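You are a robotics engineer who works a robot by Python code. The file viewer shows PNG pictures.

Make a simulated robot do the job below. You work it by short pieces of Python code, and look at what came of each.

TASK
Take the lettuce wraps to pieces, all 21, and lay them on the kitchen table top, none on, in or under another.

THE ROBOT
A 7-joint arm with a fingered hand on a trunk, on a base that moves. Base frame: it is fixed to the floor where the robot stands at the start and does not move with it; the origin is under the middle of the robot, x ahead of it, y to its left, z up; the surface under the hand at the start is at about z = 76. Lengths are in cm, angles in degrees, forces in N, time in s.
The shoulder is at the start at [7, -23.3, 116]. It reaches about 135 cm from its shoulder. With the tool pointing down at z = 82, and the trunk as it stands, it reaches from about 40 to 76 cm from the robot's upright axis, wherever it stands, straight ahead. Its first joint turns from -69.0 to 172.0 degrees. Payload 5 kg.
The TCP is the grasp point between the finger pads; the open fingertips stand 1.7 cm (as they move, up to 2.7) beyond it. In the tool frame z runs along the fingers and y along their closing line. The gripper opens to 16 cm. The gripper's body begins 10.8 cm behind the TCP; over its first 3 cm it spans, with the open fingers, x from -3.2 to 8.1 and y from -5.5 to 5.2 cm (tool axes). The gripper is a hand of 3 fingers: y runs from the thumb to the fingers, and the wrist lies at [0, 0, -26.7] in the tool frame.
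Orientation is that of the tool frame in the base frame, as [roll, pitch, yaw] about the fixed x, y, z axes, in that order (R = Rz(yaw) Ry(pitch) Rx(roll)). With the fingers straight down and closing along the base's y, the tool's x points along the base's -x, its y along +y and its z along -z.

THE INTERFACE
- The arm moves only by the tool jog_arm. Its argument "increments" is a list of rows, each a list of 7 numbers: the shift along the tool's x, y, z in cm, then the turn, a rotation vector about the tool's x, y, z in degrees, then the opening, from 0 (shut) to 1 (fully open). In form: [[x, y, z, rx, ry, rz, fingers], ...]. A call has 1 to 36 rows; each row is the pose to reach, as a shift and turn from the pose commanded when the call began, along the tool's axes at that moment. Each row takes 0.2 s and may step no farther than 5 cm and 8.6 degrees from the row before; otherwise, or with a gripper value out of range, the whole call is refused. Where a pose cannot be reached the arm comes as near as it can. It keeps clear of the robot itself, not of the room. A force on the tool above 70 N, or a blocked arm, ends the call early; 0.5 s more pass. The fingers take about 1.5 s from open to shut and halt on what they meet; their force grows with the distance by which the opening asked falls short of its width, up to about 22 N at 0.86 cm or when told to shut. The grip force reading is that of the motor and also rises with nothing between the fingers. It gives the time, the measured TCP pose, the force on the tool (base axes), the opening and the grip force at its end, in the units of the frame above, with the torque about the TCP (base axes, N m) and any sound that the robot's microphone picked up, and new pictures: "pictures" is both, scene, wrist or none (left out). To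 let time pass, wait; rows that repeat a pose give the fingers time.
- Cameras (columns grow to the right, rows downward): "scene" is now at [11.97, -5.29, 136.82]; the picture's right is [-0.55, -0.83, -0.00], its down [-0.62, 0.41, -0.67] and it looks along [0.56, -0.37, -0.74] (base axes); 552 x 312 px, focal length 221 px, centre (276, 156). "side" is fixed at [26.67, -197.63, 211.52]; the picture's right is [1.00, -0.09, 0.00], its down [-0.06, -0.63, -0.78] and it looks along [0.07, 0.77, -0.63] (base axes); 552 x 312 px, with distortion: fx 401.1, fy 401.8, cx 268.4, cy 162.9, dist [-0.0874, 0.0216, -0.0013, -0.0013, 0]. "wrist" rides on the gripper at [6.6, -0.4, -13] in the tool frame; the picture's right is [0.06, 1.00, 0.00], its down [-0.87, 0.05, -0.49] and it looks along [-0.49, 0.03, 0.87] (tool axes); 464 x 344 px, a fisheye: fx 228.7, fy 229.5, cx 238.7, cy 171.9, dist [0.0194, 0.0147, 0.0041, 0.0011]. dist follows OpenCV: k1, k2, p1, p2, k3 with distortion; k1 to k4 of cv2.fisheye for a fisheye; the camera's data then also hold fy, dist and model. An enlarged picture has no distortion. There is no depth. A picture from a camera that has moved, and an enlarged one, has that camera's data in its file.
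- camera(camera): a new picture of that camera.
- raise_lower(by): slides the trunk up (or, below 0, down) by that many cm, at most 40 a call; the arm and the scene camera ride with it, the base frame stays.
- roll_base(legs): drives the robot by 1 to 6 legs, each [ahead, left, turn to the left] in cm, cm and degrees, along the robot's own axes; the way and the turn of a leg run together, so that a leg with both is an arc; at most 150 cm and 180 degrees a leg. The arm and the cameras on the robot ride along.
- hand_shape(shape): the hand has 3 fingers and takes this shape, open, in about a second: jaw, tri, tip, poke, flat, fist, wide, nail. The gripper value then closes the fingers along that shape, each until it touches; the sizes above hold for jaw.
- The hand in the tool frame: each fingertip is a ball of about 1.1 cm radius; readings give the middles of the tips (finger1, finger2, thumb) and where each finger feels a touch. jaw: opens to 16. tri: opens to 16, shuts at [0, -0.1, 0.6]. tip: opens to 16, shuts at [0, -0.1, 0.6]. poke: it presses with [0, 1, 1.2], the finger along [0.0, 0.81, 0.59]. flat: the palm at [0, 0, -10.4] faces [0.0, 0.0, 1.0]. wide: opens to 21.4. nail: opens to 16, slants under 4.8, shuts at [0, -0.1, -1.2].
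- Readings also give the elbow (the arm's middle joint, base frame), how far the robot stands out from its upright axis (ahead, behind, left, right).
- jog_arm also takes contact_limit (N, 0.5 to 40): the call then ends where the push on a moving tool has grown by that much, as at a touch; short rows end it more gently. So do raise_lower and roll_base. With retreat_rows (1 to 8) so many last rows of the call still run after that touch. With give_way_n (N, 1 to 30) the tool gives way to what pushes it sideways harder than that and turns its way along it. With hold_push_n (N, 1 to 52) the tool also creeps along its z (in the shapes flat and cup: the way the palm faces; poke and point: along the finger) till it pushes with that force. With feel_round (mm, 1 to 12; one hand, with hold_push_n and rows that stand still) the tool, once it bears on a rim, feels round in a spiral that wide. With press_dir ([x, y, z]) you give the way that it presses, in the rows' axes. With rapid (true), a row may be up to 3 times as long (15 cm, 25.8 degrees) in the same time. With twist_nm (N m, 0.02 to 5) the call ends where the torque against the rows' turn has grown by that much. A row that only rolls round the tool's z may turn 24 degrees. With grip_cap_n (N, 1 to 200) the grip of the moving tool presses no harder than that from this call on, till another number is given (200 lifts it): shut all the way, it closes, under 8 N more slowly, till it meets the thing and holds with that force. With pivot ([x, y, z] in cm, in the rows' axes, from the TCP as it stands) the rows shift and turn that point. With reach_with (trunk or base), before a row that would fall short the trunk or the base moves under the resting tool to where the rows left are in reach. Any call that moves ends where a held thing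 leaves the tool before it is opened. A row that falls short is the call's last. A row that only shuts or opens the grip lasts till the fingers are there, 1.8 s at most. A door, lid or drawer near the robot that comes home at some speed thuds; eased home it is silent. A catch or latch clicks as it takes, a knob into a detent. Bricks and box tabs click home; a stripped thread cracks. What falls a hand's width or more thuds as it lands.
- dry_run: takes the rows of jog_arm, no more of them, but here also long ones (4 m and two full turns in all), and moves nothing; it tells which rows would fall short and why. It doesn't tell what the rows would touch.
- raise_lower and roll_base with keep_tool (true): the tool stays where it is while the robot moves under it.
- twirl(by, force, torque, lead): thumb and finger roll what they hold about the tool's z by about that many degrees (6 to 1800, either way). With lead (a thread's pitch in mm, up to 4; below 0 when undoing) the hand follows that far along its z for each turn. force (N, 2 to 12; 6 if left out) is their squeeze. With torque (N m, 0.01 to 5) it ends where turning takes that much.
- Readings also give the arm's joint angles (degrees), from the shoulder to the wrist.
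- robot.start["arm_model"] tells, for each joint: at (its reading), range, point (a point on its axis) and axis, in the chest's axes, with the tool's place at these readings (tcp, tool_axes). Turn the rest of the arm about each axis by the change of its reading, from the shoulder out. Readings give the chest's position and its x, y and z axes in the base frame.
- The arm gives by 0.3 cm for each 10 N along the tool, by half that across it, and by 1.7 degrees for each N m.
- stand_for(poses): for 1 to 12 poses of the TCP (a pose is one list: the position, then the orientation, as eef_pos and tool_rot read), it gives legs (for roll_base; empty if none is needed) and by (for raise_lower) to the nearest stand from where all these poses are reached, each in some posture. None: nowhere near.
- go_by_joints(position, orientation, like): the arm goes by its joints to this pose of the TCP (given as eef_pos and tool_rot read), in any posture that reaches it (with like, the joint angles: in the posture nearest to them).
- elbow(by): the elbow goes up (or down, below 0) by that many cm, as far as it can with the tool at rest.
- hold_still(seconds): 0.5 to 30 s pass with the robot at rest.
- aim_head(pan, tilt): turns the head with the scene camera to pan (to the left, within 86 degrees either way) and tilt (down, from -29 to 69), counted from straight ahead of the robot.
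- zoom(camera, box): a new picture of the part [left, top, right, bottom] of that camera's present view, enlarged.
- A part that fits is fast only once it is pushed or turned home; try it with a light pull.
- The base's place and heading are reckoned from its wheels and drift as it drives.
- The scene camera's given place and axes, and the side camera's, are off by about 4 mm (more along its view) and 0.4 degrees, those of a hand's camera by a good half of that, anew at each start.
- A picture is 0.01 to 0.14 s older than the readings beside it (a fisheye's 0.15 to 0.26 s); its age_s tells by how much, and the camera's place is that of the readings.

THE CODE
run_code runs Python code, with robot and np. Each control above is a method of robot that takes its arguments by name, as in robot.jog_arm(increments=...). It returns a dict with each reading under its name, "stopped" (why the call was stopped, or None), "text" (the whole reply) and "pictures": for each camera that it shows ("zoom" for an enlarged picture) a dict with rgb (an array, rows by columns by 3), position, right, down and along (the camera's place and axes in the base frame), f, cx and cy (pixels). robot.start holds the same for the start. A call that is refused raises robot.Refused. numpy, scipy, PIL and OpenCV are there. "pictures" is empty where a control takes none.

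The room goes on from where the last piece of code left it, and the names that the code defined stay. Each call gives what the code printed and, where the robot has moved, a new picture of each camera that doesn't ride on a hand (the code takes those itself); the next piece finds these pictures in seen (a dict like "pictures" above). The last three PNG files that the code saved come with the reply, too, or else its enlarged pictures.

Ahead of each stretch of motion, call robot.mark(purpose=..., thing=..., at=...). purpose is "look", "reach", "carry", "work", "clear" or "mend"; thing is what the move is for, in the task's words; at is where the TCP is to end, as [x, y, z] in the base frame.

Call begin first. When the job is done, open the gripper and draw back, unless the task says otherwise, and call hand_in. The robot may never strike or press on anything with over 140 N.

Request:
begin()

```text
The code runs in /workdir/runs/start0.
t: 0.0
eef_pos: [55.96, -78.09, 104.54]
tool_rot: [-180.0, -0.1, -180.0]
force: [0.5, 0.3, 0.1]
moment: [0.02, 0.0, 0.02]
grip_width: 15.96
grip_force: 0.0
shape: jaw
fingertips: [[1.5, 8.95, 0.69], [-1.45, 8.97, 0.68], [-0.02, -9.22, 0.58]]
joint angles: [-3.8, 118.4, 0.5, 94.3, -83.8, 27.7, 7.0]
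elbow: [12.52, -72.69, 142.58]
trunk travel left (down, up): [-55.0, 39.0]
robot x, y, heading: [-0.25, 0.0, -0.1]
stands out: [60.7, 28.0, 28.0, 88.8]
chest position: [0.31, -0.75, 115.88]
chest axes: [[1.0, 0.0, -0.0024], [0.0, 1.0, 0.0064], [0.0024, -0.0064, 1.0]]
head pan, tilt: [-33.6, 47.7]
at 0 s; pictures: scene, side
```

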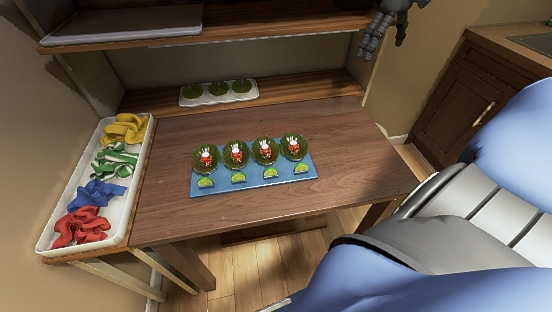

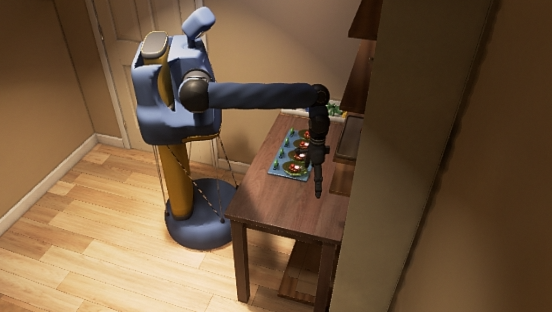

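```python
print(robot.start.keys())
for k,v in robot.start.items():
    if k not in ('pictures',): print(k, v)
from PIL import Image
def save(p,name,s=1):
    im=Image.fromarray(np.asarray(p['rgb']).astype(np.uint8))
    if s!=1: im=im.resize((int(im.width*s),int(im.height*s)),Image.LANCZOS)
    im.save(name)
z1=robot.zoom(camera='scene',box=[180,120,330,205])
print({k:v for k,v in z1['pictures']['zoom'].items() if k!='rgb'}, z1['pictures']['zoom']['rgb'].shape)
z2=robot.zoom(camera='side',box=[255,115,335,190])
z3=robot.zoom(camera='scene',box=[170,65,270,120])
save(z1['pictures']['zoom'],'z1.png');save(z2['pictures']['zoom'],'z2.png');save(z3['pictures']['zoom'],'z3.png')
```

```text
dict_keys(['stopped', 'text', 't', 'eef_pos', 'tool_rot', 'force', 'moment', 'grip_width', 'grip_force', 'shape', 'fingertips', 'joint angles', 'elbow', 'trunk travel left (down, up)', 'robot x, y, heading', 'stands out', 'chest position', 'chest axes', 'head pan, tilt', 'pictures', 'arm_model'])
stopped None
text t: 0.0
eef_pos: [55.96, -78.09, 104.54]
tool_rot: [-180.0, -0.1, -180.0]
force: [0.5, 0.3, 0.1]
moment: [0.02, 0.0, 0.02]
grip_width: 15.96
grip_force: 0.0
shape: jaw
fingertips: [[1.5, 8.95, 0.69], [-1.45, 8.97, 0.68], [-0.02, -9.22, 0.58]]
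joint angles: [-3.8, 118.4, 0.5, 94.3, -83.8, 27.7, 7.0]
elbow: [12.52, -72.69, 142.58]
trunk travel left (down, up): [-55.0, 39.0]
robot x, y, heading: [-0.25, 0.0, -0.1]
stands out: [60.7, 28.0, 28.0, 88.8]
chest position: [0.31, -0.75, 115.88]
chest axes: [[1.0, 0.0, -0.0024], [0.0, 1.0, 0.0064], [0.0024, -0.0064, 1.0]]
head pan, tilt: [-33.6, 47.7]
t 0.0
eef_pos [55.96, -78.09, 104.54]
tool_rot [-180.0, -0.1, -180.0]
force [0.5, 0.3, 0.1]
moment [0.02, 0.0, 0.02]
grip_width 15.96
grip_force 0.0
shape jaw
fingertips [[1.5, 8.95, 0.69], [-1.45, 8.97, 0.68], [-0.02, -9.22, 0.58]]
joint angles [-3.8, 118.4, 0.5, 94.3, -83.8, 27.7, 7.0]
elbow [12.52, -72.69, 142.58]
trunk travel left (down, up) [-55.0, 39.0]
robot x, y, heading [-0.25, 0.0, -0.1]
stands out [60.7, 28.0, 28.0, 88.8]
chest position [0.31, -0.75, 115.88]
chest axes [[1.0, 0.0, -0.0024], [0.0, 1.0, 0.0064], [0.0024, -0.0064, 1.0]]
head pan, tilt [-33.6, 47.7]
arm_model {'at': [-3.82, 118.44, 0.49, 94.31, -83.8, 27.67, 6.98], 'range': [[-66.0, 170.0], [-23.0, 147.0], [-147.0, 147.0], [2.0, 144.0], [-84.0, 84.0], [-115.0, 115.0], [-172.0, 172.0]], 'point': [[6.72, -13.79, 0.16], [6.72, -22.58, 0.21], [7.24, -37.34, 8.32], [12.2, -71.78, 27.01], [54.73, -72.12, 24.87], [55.29, -76.57, 16.58], [55.31, -76.63, 11.08]], 'axis': [[0.0, -1.0, 0.0064], [-0.9979, 0.0004, 0.0642], [0.0306, -0.8762, 0.4809], [0.048, 0.4819, 0.8749], [0.1055, -0.8735, 0.4753], [0.9926, 0.1211, 0.0023], [0.0038, -0.0121, -0.9999]], 'slides': [False, False, False, False, False, False, False], 'tcp': [55.39, -76.89, -10.09], 'tool_axes': [[-1.0, 0.0005, -0.0038], [0.0005, 0.9999, -0.0121], [0.0038, -0.0121, -0.9999]]}
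{'position': array([ 11.97,  -5.29, 136.82]), 'right': array([-0.5539, -0.8326, -0.004 ]), 'down': array([-0.6177,  0.4141, -0.6685]), 'along': array([ 0.5582, -0.3678, -0.7437]), 'f': 812.8, 'cx': 353.1, 'cy': 132.1, 'age_s': 0.049} (312, 552, 3)
at 0 s; pictures: z1.png, z2.png, z3.png
```

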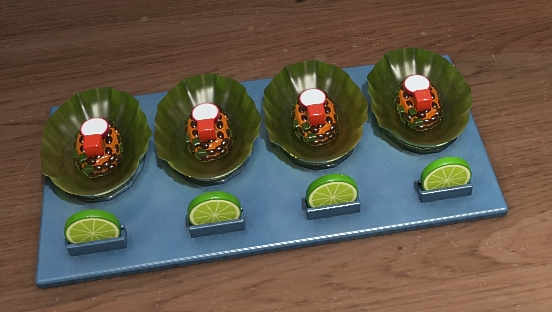

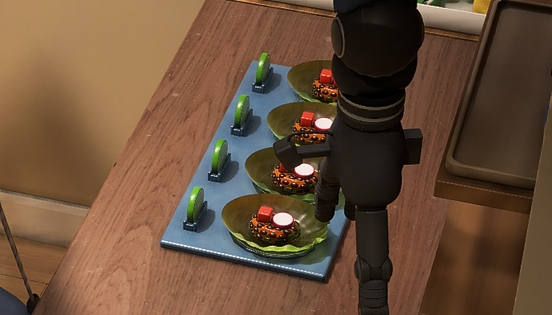

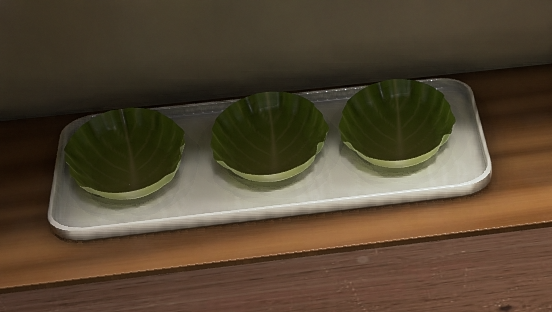

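```python
def Z(cam,box,name,s=1):
    z=robot.zoom(camera=cam,box=box)['pictures']['zoom']; save(z,name,s); return z
za=Z('scene',[186,134,256,196],'z1.png',2)
zb=Z('scene',[246,127,316,185],'z2.png',2)
zc=Z('side',[265,125,325,185],'z3.png',2)
print(za['rgb'].shape, za['f'])
```

```text
(312, 552, 3) 1114.3
at 0 s; pictures: z1.png, z2.png, z3.png
```

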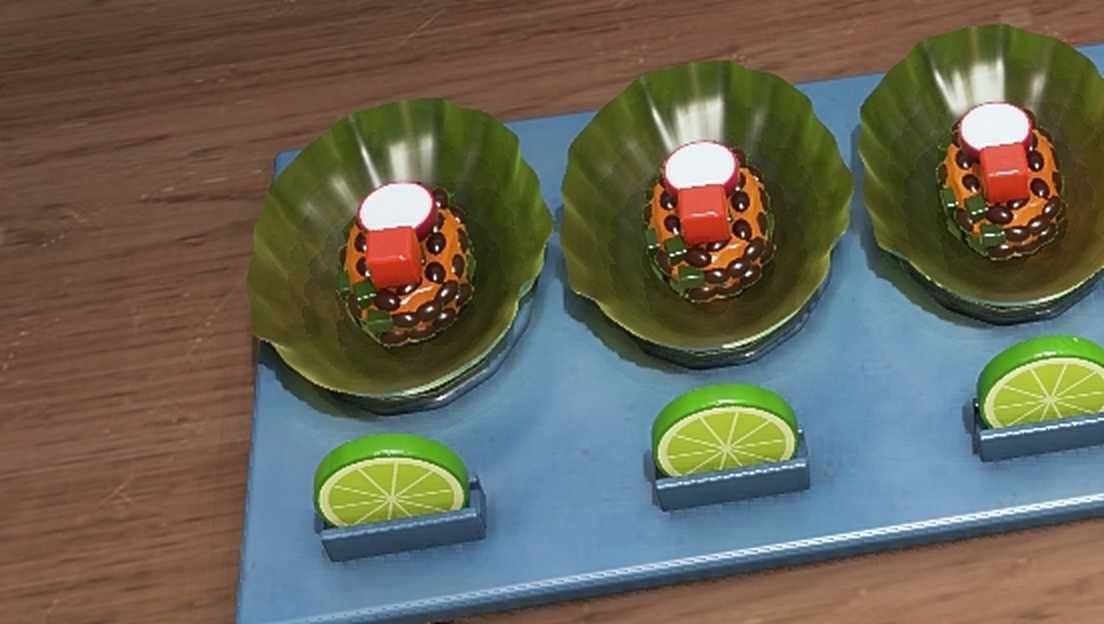

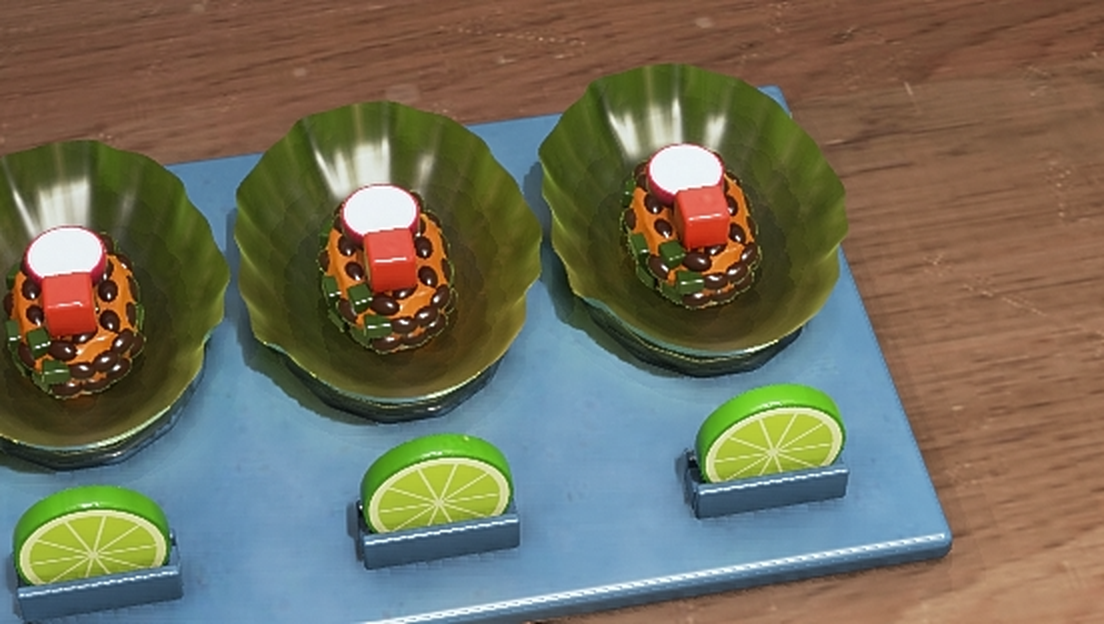

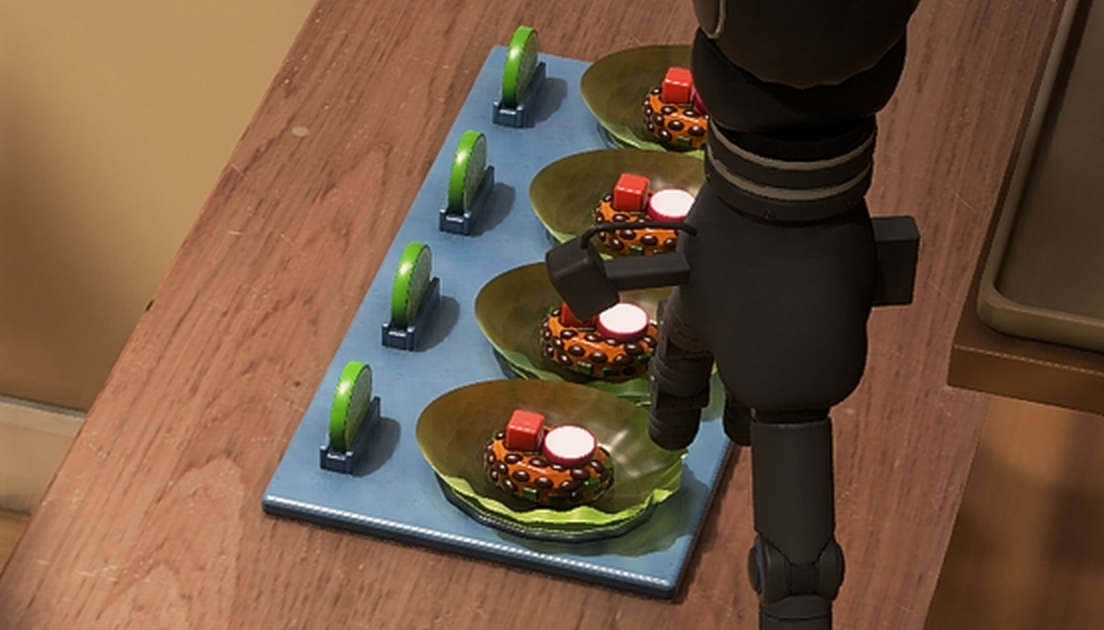

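```python
import cv2
from scipy.spatial.transform import Rotation as Rot
def ray(p,u,v):
    f=p['f']; fy=p.get('fy',f)
    if p.get('dist') is not None and np.any(p.get('dist')):
        K=np.array([[f,0,p['cx']],[0,fy,p['cy']],[0,0,1.]])
        pts=np.array([[[u,v]]],float)
        if 'fish' in str(p.get('model','')):
            x,y=cv2.fisheye.undistortPoints(pts,K,np.array(p['dist'],float)[:4])[0,0]
        else:
            x,y=cv2.undistortPoints(pts,K,np.array(p['dist'],float))[0,0]
    else:
        x,y=(u-p['cx'])/f,(v-p['cy'])/fy
    d=x*np.array(p['right'])+y*np.array(p['down'])+np.array(p['along'])
    return np.array(p['position'],float),d/np.linalg.norm(d)
def bp(p,u,v,z):
    o,d=ray(p,u,v); return o+d*(z-o[2])/d[2]
def tri(*obs):
    A=np.zeros((3,3));b=np.zeros(3);rs=[]
    for p,u,v in obs:
        o,d=ray(p,u,v);M=np.eye(3)-np.outer(d,d);A+=M;b+=M@o;rs.append((o,M))
    X=np.linalg.solve(A,b)
    return X,[round(float(np.linalg.norm(M@(X-o))),2) for o,M in rs]
def proj(p,X):
    X=np.atleast_2d(np.array(X,float))-np.array(p['position'])
    c=np.stack([X@np.array(p['right']),X@np.array(p['down']),X@np.array(p['along'])],1)
    f=p['f']; fy=p.get('fy',f)
    K=np.array([[f,0,p['cx']],[0,fy,p['cy']],[0,0,1.]])
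    if p.get('dist') is not None and np.any(p.get('dist')):
        if 'fish' in str(p.get('model','')):
            return cv2.fisheye.projectPoints(c[None],np.zeros(3),np.zeros(3),K,np.array(p['dist'],float)[:4])[0][0]
        return cv2.projectPoints(c,np.zeros(3),np.zeros(3),K,np.array(p['dist'],float))[0][:,0]
    return np.stack([f*c[:,0]/c[:,2]+p['cx'],fy*c[:,1]/c[:,2]+p['cy']],1)
np.set_printoptions(precision=2,suppress=True,linewidth=160)
S0=robot.start['pictures']['scene'];D0=robot.start['pictures']['side']
print({k:v for k,v in D0.items() if k!='rgb'})
h=lambda p,u,v:(p,(u-.5)/2,(v-.5)/2)
print('radish4',tri(h(zb,686,171),h(zc,570,443)))
print('radish3',tri(h(zb,380,212),h(zc,623,320)))
print('radish2',tri(h(za,701,166),h(zc,672,203)))
print('cube4',tri(h(zb,701,204),h(zc,527,422)))
print('cube2',tri(h(za,702,201),h(zc,632,184)))
print('cube1',tri(h(za,392,245),h(zc,679,77)))
print('lime4 top',tri(h(zb,772,390),h(zc,353,368)))
print('lime1 top',tri(h(za,388,441),h(zc,523,32)))
print('corner near right',tri(h(zb,950,540),h(zc,264,498)))
print('corner far right',tri(h(zb,775,88),h(zc,673,585)))
save(S0,'z1.png',3);save(D0,'z2.png',3)
w=robot.camera(camera='wrist')['pictures']['wrist'];save(w,'z3.png',2);print({k:v for k,v in w.items() if k!='rgb'})
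```

```text
{'position': array([  26.67, -197.63,  211.52]), 'right': array([ 1.  , -0.09,  0.  ]), 'down': array([-0.06, -0.63, -0.78]), 'along': array([ 0.07,  0.77, -0.63]), 'f': 401.1, 'cx': 268.4, 'cy': 162.9, 'fy': 401.8, 'dist': array([-0.09,  0.02, -0.  , -0.  ,  0.  ]), 'model': 'radial', 'age_s': 0.079}
radish4 (array([ 56.07, -41.97,  80.39]), [0.06, 0.06])
radish3 (array([ 60.22, -32.46,  80.3 ]), [0.08, 0.08])
radish2 (array([ 64.33, -22.93,  80.35]), [0.06, 0.06])
cube4 (array([ 54.05, -41.02,  81.08]), [0.04, 0.04])
cube2 (array([ 62.29, -22.01,  81.01]), [0.01, 0.01])
cube1 (array([ 66.39, -12.49,  80.95]), [0.03, 0.03])
lime4 top (array([ 45.84, -37.4 ,  82.15]), [0.0, 0.0])
lime1 top (array([58.1 , -9.22, 82.03]), [0.25, 0.25])
corner near right (array([ 41.06, -41.1 ,  77.26]), [0.04, 0.04])
corner far right (array([ 60.12, -49.28,  77.28]), [0.09, 0.09])
{'position': array([ 49.25, -78.6 , 117.66]), 'right': array([-0.06,  1.  , -0.  ]), 'down': array([0.87, 0.05, 0.49]), 'along': array([ 0.49,  0.03, -0.87]), 'f': 228.7, 'cx': 238.7, 'cy': 171.9, 'fy': 229.5, 'dist': array([0.02, 0.01, 0.  , 0.  ]), 'model': 'fisheye', 'age_s': 0.242}
at 0 s; pictures: z1.png, z2.png, z3.png
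```

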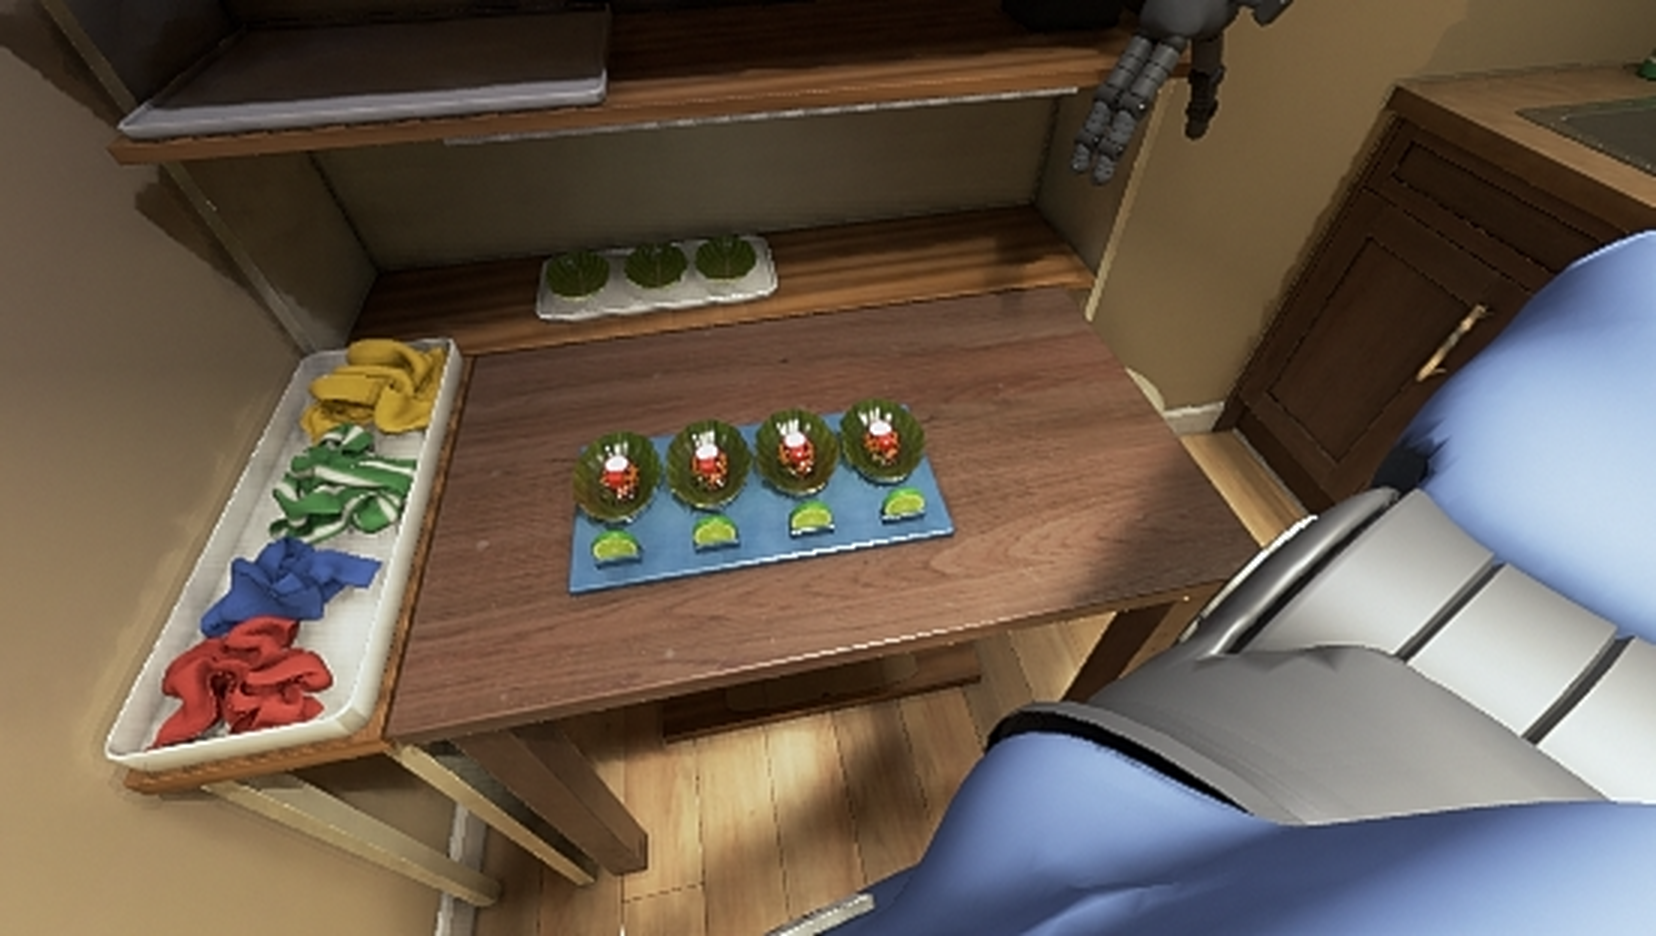

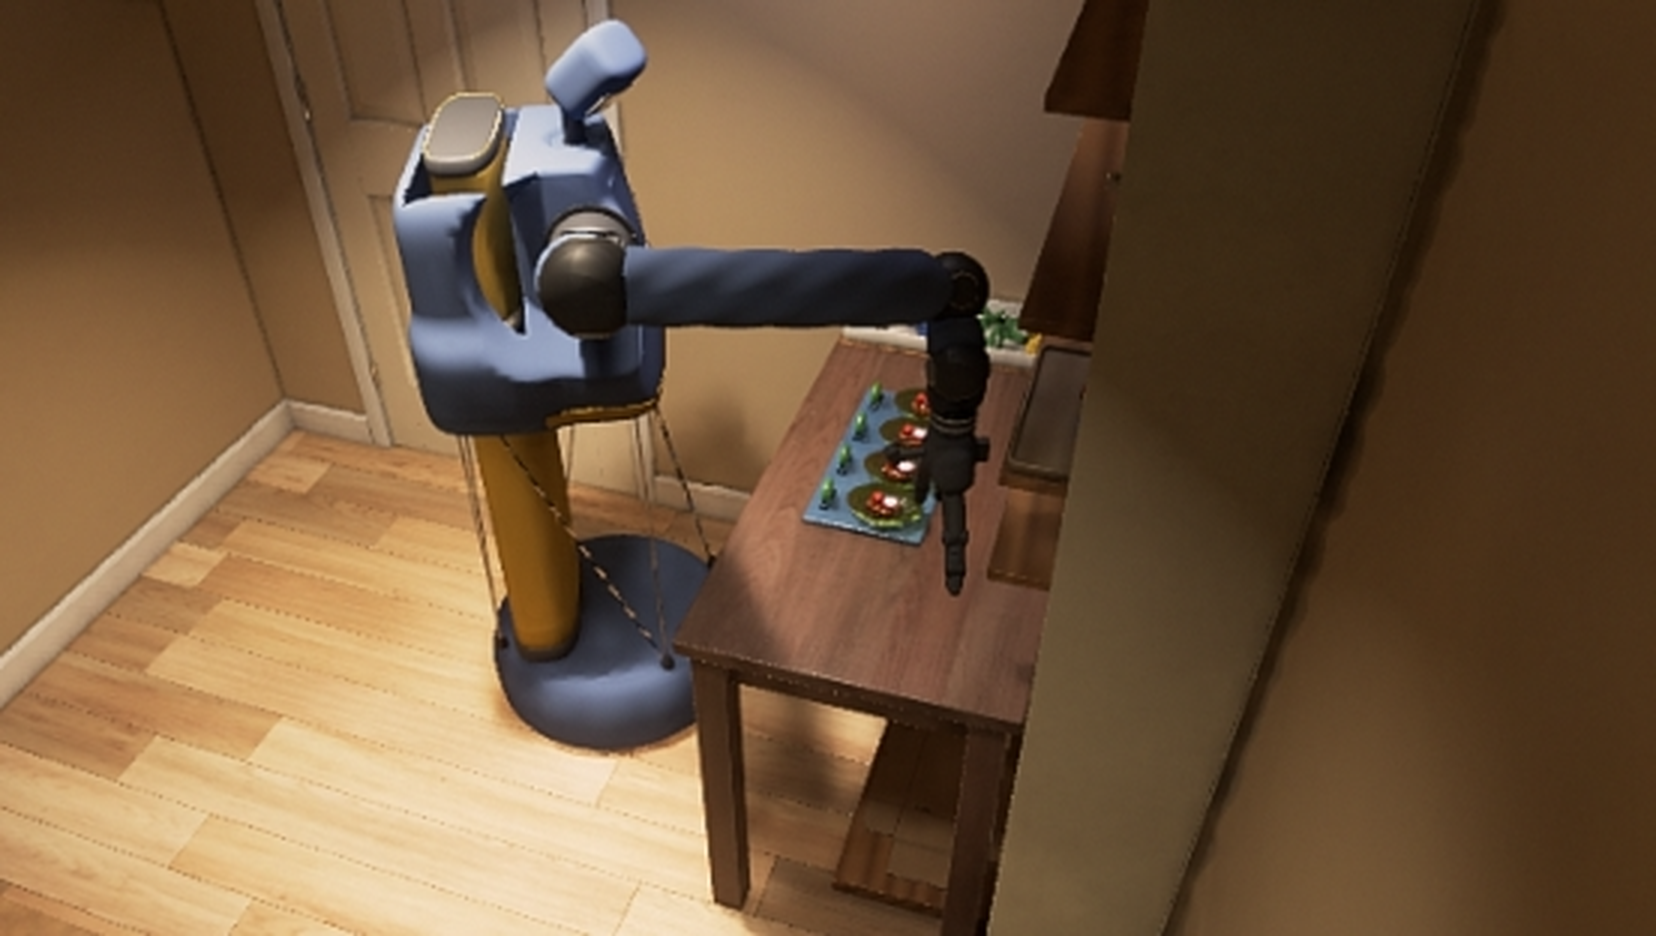

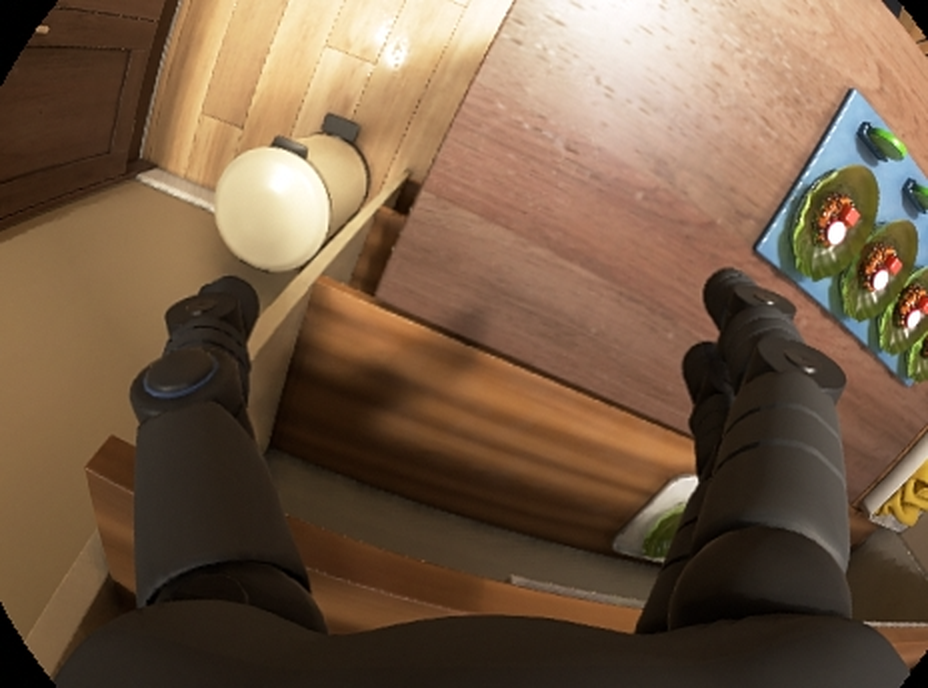

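```python
t3=lambda p,u,v:(p,(u-1)/3,(v-1)/3)
W0=w
print('table near right', tri(t3(D0,676,645),t3(S0,1265,558)))
for n,(u,v) in dict(nl=(386,738),fl=(474,356),fr=(1064,287),r2=(1255,548),n2=(1150,597)).items(): print(n,bp(*t3(S0,u,v),76))
for n,(u,v) in dict(nr=(676,645),fr=(1021,721),nl=(838,342)).items(): print('side',n,bp(*t3(D0,u,v),76))
print('fr',tri(t3(D0,1021,721),t3(S0,1064,287),h(W0,376,296)))
print('shelf right top corner', tri(h(W0,87,468),t3(S0,1190,62)))
print('shelf left top corner', tri(t3(D0,1001,474),t3(S0,110,145)))
print('shelf right', tri(t3(D0,1001,474),h(W0,87,468)))
print('low shelf', tri(t3(D0,989,568),h(W0,320,280),t3(S0,1093,273)))
# table frame
ang=np.degrees(np.arctan2(-49.28+41.1,60.12-41.06));print(ang, np.degrees(np.arctan2(-(66.39-54.05),-12.49+41.02)))
def topview(p,z,x0,x1,y0,y1,s,frame=None):
    # picture: up = +a , left = +b
    A,B=np.meshgrid(np.arange(x1,x0,-1/s),np.arange(y1,y0,-1/s),indexing='ij')
    P=np.stack([A.ravel(),B.ravel(),np.full(A.size,z)],1)
    if frame is not None: P=frame(P)
    uv=proj(p,P).astype(np.float32).reshape(A.shape+(2,))
    return cv2.remap(np.asarray(p['rgb']).astype(np.uint8),uv[...,0],uv[...,1],cv2.INTER_CUBIC)
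TH=-23.3
RT=Rot.from_euler('z',TH,degrees=True).as_matrix()
T2B=lambda P:np.array(P,float)@RT.T
B2T=lambda P:np.array(P,float)@RT
def grid(im,x0,x1,y0,y1,s,step=10):
    im=im.copy()
    for a in np.arange(np.ceil(x0/step)*step,x1,step):
        r=int(round((x1-a)*s));cv2.line(im,(0,r),(im.shape[1],r),(255,255,0),1);cv2.putText(im,'%g'%a,(2,r-2),0,.45,(255,255,255),1)
    for b in np.arange(np.ceil(y0/step)*step,y1,step):
        c=int(round((y1-b)*s));cv2.line(im,(c,0),(c,im.shape[0]),(255,255,0),1);cv2.putText(im,'%g'%b,(c+2,12),0,.45,(255,255,255),1)
    return im
Image.fromarray(grid(topview(S0,76,30,105,-70,60,10,T2B),30,105,-70,60,10)).save('z1.png')
Image.fromarray(grid(topview(D0,76,30,105,-70,60,10,T2B),30,105,-70,60,10)).save('z2.png')
print(B2T([55.96,-78.09,104.5]))
```

```text
table near right (array([ 19.46, -67.68,  76.13]), [0.63, 0.63])
nl [52.69 16.06 76.  ]
fl [104.9   -4.64  76.  ]
fr [ 69.49 -89.26  76.  ]
r2 [ 21.51 -68.08  76.  ]
n2 [ 23.9  -53.31  76.  ]
side nr [ 18.82 -67.64  76.  ]
side fr [ 68.46 -87.64  76.  ]
side nl [53.72 16.54 76.  ]
fr (array([ 68.14, -87.87,  76.61]), [0.26, 0.57, 0.67])
shelf right top corner (array([ 62.74, -93.52, 108.59]), [1.47, 1.47])
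shelf left top corner (array([82.54, -6.4 , 93.42]), [28.9, 28.9])
shelf right (array([ 58.33, -84.38, 115.99]), [4.63, 4.63])
low shelf (array([ 60.12, -81.1 ,  93.61]), [6.25, 6.04, 6.47])
-23.22760837873521 -23.389793562651807
[ 82.28 -49.59 104.5 ]
at 0 s; pictures: z1.png, z2.png
```

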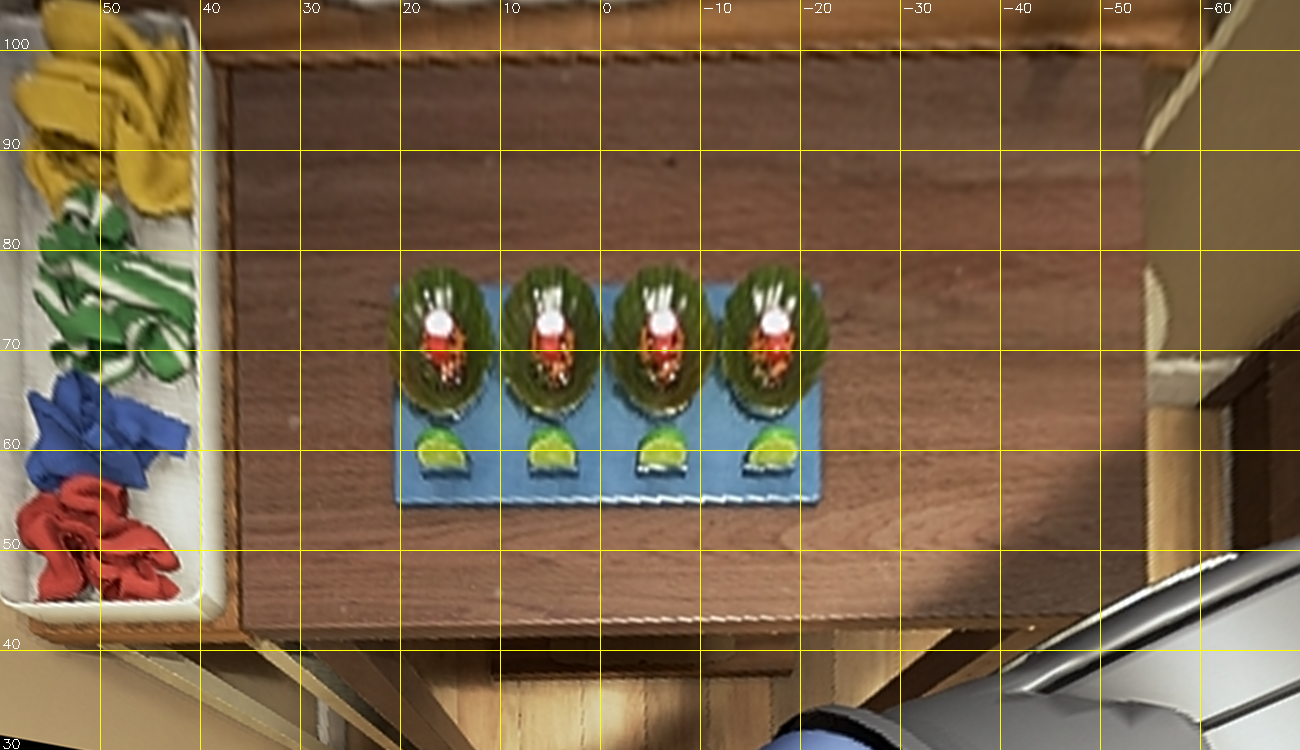

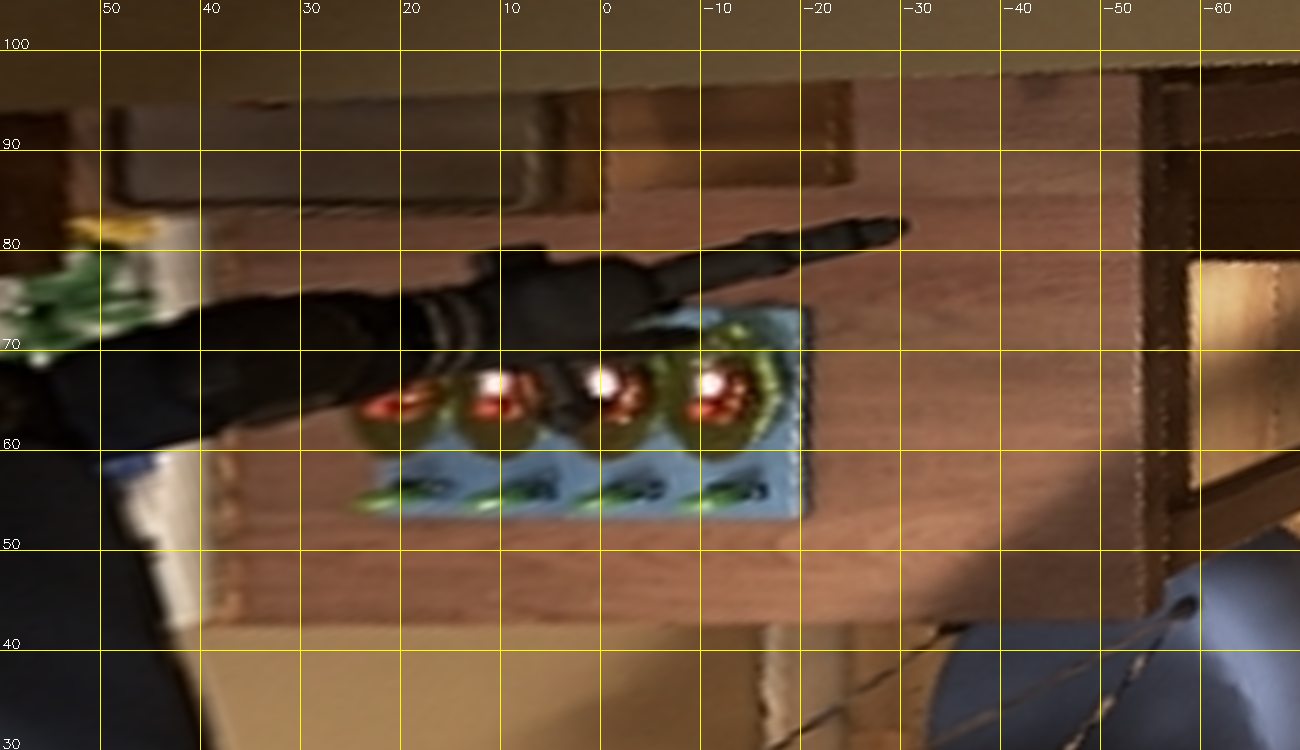

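```python
zw=Z('wrist',[385,50,464,160],'z1.png',2)
zs4=Z('scene',[275,129,315,179],'z2.png',2)
zd4=Z('side',[268,152,312,182],'z3.png',2)
print(zw['f'],zs4['f'],zd4['f'])
```

```text
538.5 1381.7 4209.1
at 0 s; pictures: z1.png, z2.png, z3.png
```

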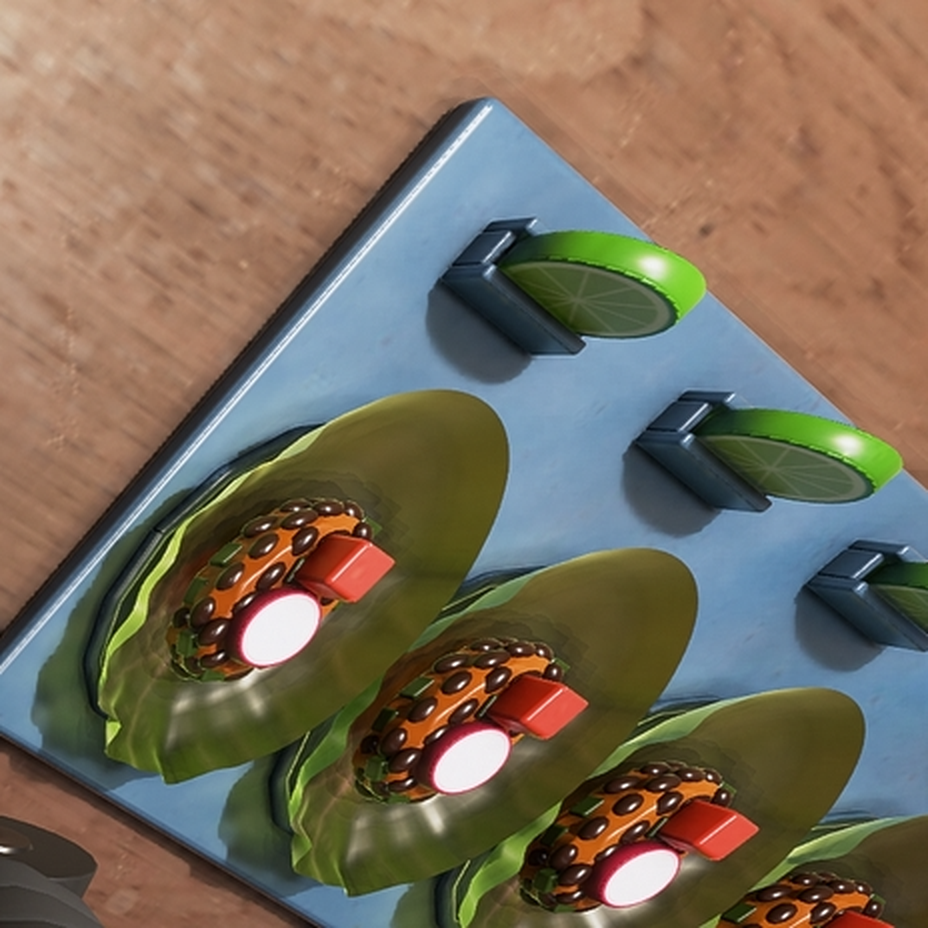

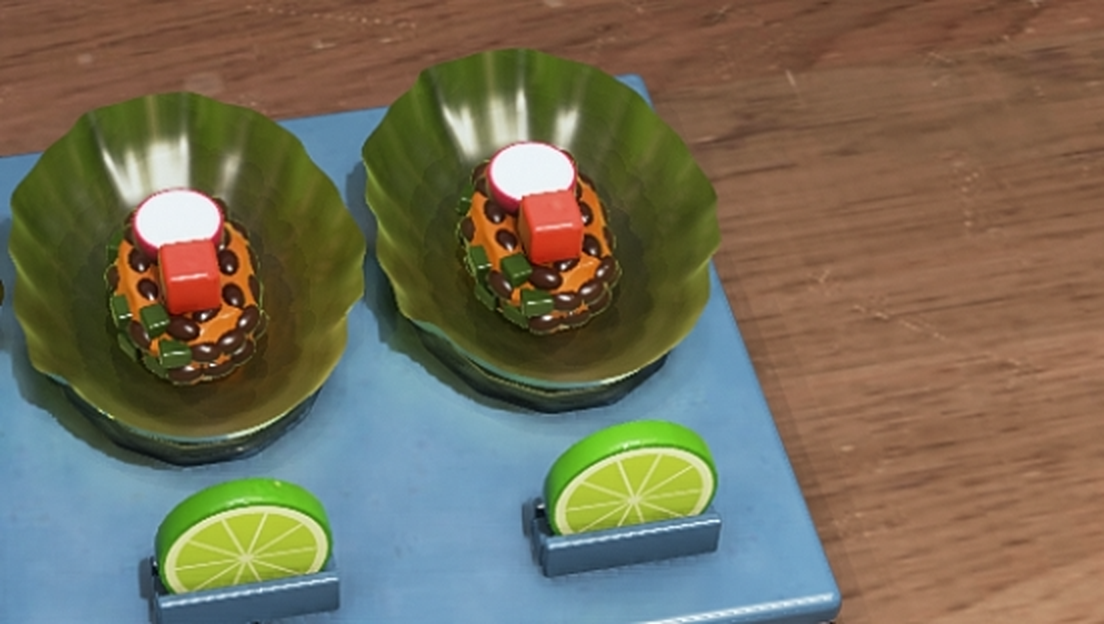

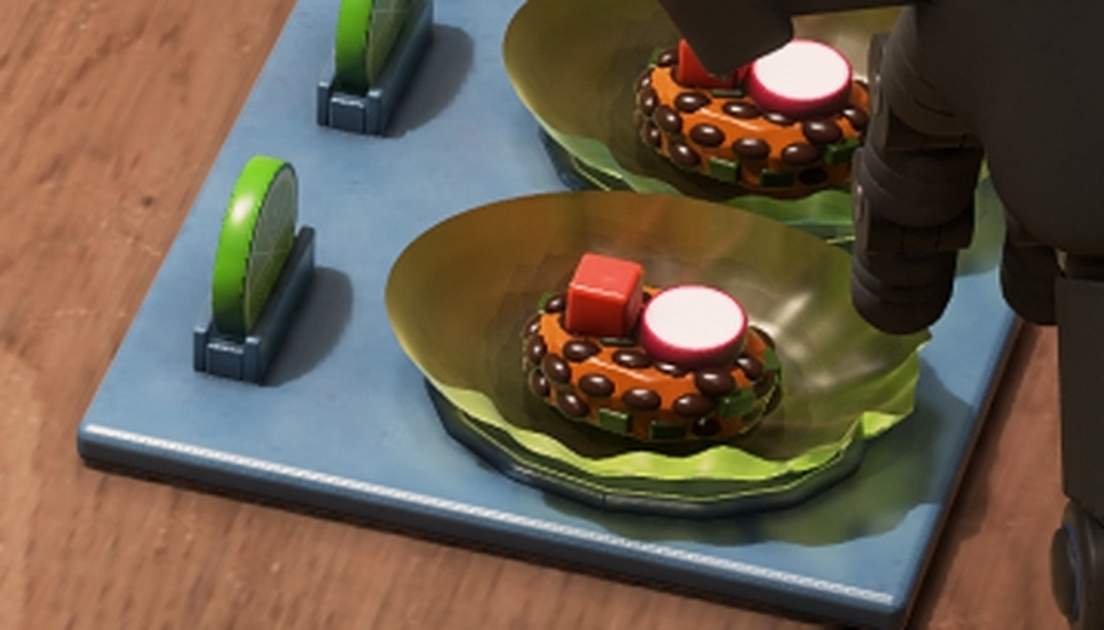

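```python
def T(name,*o):
    X,r=tri(*o);print(name,B2T(X),r);return B2T(X)
T('radish4',h(zs4,532,173),h(zd4,695,317),h(zw,281,628))
T('radish4 s/w',h(zs4,532,173),h(zw,281,628))
T('radish4 s/d',h(zs4,532,173),h(zd4,695,317))
T('radish3',h(zs4,178,219),h(zd4,800,70),h(zw,471,759))
T('cube4',h(zs4,551,211),h(zd4,605,274),h(zw,360,570))
T('lime4 near face centre',h(zs4,633,499),h(zw,583,300))
T('corner',h(zs4,838,600),h(zd4,80,432),h(zw,488,98))
# sizes
for p,pts,z in [(zs4,[(488,178),(577,168),(532,142),(533,205)],80.4),(zd4,[(642,317),(748,317),(695,285),(695,349)],80.4),(zs4,[(521,197),(575,191),(582,226),(527,232)],81.05),(zd4,[(586,254),(642,263),(628,296),(567,287)],81.05)]:
    print([B2T(bp(*h(p,u,v),z)) for u,v in pts])
# top views
def tv(p,z,x0,x1,y0,y1,s): return grid(topview(p,z,x0,x1,y0,y1,s,T2B),x0,x1,y0,y1,s,2)
ims=[np.hstack([tv(p,z,58,76,-24,-9,28) for p in (zs4,zd4,zw)]) for z in (80.4,79.0)]
Image.fromarray(np.vstack(ims)).save('z1.png')
```

```text
radish4 [ 67.73 -16.47  80.5 ] [0.33, 0.35, 0.62]
radish4 s/w [ 67.48 -16.49  80.62] [0.45, 0.45]
radish4 s/d [ 68.09 -16.33  80.44] [0.04, 0.04]
radish3 [67.75 -6.14 80.44] [0.37, 0.36, 0.67]
cube4 [ 65.47 -16.45  81.22] [0.33, 0.31, 0.6]
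lime4 near face centre [ 56.44 -16.39  79.64] [0.07, 0.07]
corner [ 53.76 -21.68  77.37] [0.25, 0.26, 0.47]
[array([ 68.21, -15.03,  80.4 ]), array([ 68.14, -17.66,  80.4 ]), array([ 69.43, -16.63,  80.4 ]), array([ 66.9 , -16.06,  80.4 ])]
[array([ 66.83, -16.72,  80.4 ]), array([ 69.29, -15.92,  80.4 ]), array([ 67.75, -15.13,  80.4 ]), array([ 68.37, -17.5 ,  80.4 ])]
[array([ 66.65, -15.61,  81.05]), array([ 66.61, -17.18,  81.05]), array([ 65.22, -17.03,  81.05]), array([ 65.27, -15.46,  81.05])]
[array([ 65.08, -15.57,  81.05]), array([ 66.47, -15.48,  81.05]), array([ 66.47, -16.81,  81.05]), array([ 64.97, -16.94,  81.05])]
at 0 s; pictures: z1.png
```

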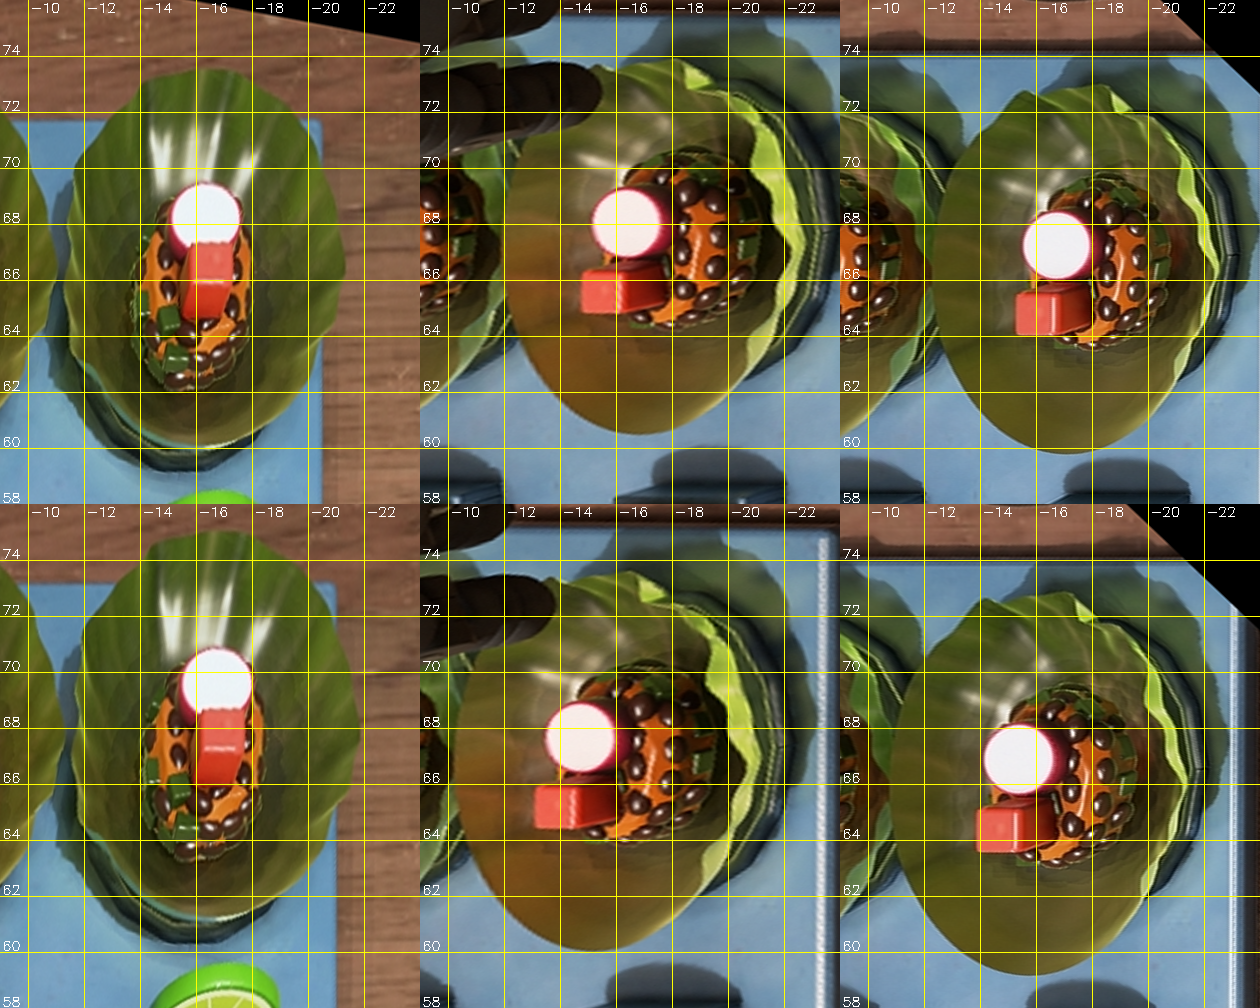

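```python
from scipy.interpolate import CubicSpline, PchipInterpolator
from scipy.spatial.transform import Slerp
ST={'last':robot.start}
def cur():
    r=ST['last']; return np.array(r['eef_pos'],float), Rot.from_euler('xyz',r['tool_rot'],degrees=True)
RTr=Rot.from_matrix(RT)
def ori(yaw=0,lean=0,side=0):
    # table frame: yaw 0 = closing along b, camera on the robot's side; lean>0: wrist leans to the camera's side; side>0: wrist leans to the thumb's side
    R0=Rot.from_matrix(np.array([[-1,0,0],[0,1,0],[0,0,-1.]]))
    return RTr*Rot.from_euler('z',yaw,degrees=True)*Rot.from_euler('y',-lean,degrees=True)*Rot.from_euler('x',side,degrees=True)*R0
def row(P,R,g,base=None):
    p0,R0=base or cur()
    return [float(x) for x in np.r_[R0.inv().apply(np.array(P)-p0),(R0.inv()*R).as_rotvec(degrees=True),g]]
def dry(poses):
    r=robot.dry_run(increments=[row(T2B(P),R,1) for P,R in poses]); return r['text']
for name,poses in dict(
  cubes=[([66,-16.4,90],ori()),([66,-16.4,81],ori()),([48,-16,78],ori()),([66,15,81],ori()),([48,15,78],ori()),([48,30,78],ori())],
  back=[([66,-16.4,90],ori()),([81,-16.4,78],ori()),([81,15,78],ori()),([66,29,78],ori())],
  right=[([76,-46,79],ori()),([50,-46,79],ori()),([50,-28,79],ori())],
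  y90=[([67,-16,90],ori(90)),([67,15,80],ori(90)),([81,15,79],ori(90)),([76,-46,79],ori(90)),([50,-46,79],ori(90))],
  ym90=[([67,-16,90],ori(-90)),([67,15,80],ori(-90)),([81,15,79],ori(-90)),([76,-46,79],ori(-90)),([50,-46,79],ori(-90))],
  lime=[([57,-16,90],ori(0,37)),([57,-16,80],ori(0,37)),([57,15,80],ori(0,37)),([48,15,78],ori(0,-37)),([48,-16,78],ori(0,-37))],
  ).items():
    print(name,dry(poses),'\n')
```

```text
cubes would fall short: row 3, 4, 5, 6 (row 3: joint 4 at its end (1 is at the shoulder); short by 7.5 cm and 0.0 degrees; another posture of the arm reaches the last pose; with reach_with the robot looks for a place from which the rows are in reach)
fingertips at the last pose, as now bent (base frame): [[58.1, 17.4, 77.4], [60.8, 16.2, 77.5], [52.2, 0.1, 77.6]] 

back would fall short: row 3, 4 (row 3: joint 1, 2 at its end (1 is at the shoulder); short by 4.5 cm and 0.0 degrees; another posture of the arm reaches the last pose; with reach_with the robot looks for a place from which the rows are in reach)
fingertips at the last pose, as now bent (base frame): [[74.2, 9.3, 77.5], [76.9, 8.2, 77.5], [68.3, -8.0, 77.7]] 

right would fall short: row 3 (row 3: joint 4 at its end (1 is at the shoulder); short by 10.9 cm and 0.0 degrees; the last pose is in reach with the trunk moved by 10.0 cm; with reach_with the robot looks for a place from which the rows are in reach)
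fingertips at the last pose, as now bent (base frame): [[36.9, -36.7, 78.4], [39.7, -37.8, 78.4], [31.1, -54.0, 78.6]] 

y90 would fall short: row 2, 3 (row 2: joint 1, 2 at its end (1 is at the shoulder); short by 2.0 cm and 0.0 degrees; another posture of the arm reaches the last pose; with reach_with the robot looks for a place from which the rows are in reach)
fingertips at the last pose, as now bent (base frame): [[18.7, -59.9, 78.4], [19.9, -57.1, 78.4], [36.0, -65.7, 78.6]] 

ym90 would fall short: row 2, 3, 4 (row 2: joint 5, 7 at its end (1 is at the shoulder); short by 32.6 cm and 0.0 degrees; another posture of the arm reaches the last pose; with reach_with the robot looks for a place from which the rows are in reach)
fingertips at the last pose, as now bent (base frame): [[36.5, -64.2, 78.4], [35.3, -67.0, 78.4], [19.1, -58.4, 78.6]] 

lime would fall short: row 1, 2, 3, 4 (row 1: joint 4 at its end (1 is at the shoulder); short by 15.8 cm and 16.0 degrees; another posture of the arm reaches the last pose; with reach_with the robot looks for a place from which the rows are in reach)
fingertips at the last pose, as now bent (base frame): [[39.7, -24.8, 78.5], [41.9, -25.8, 76.7], [33.7, -42.0, 77.7]]
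at 0 s; pictures: scene, side
```

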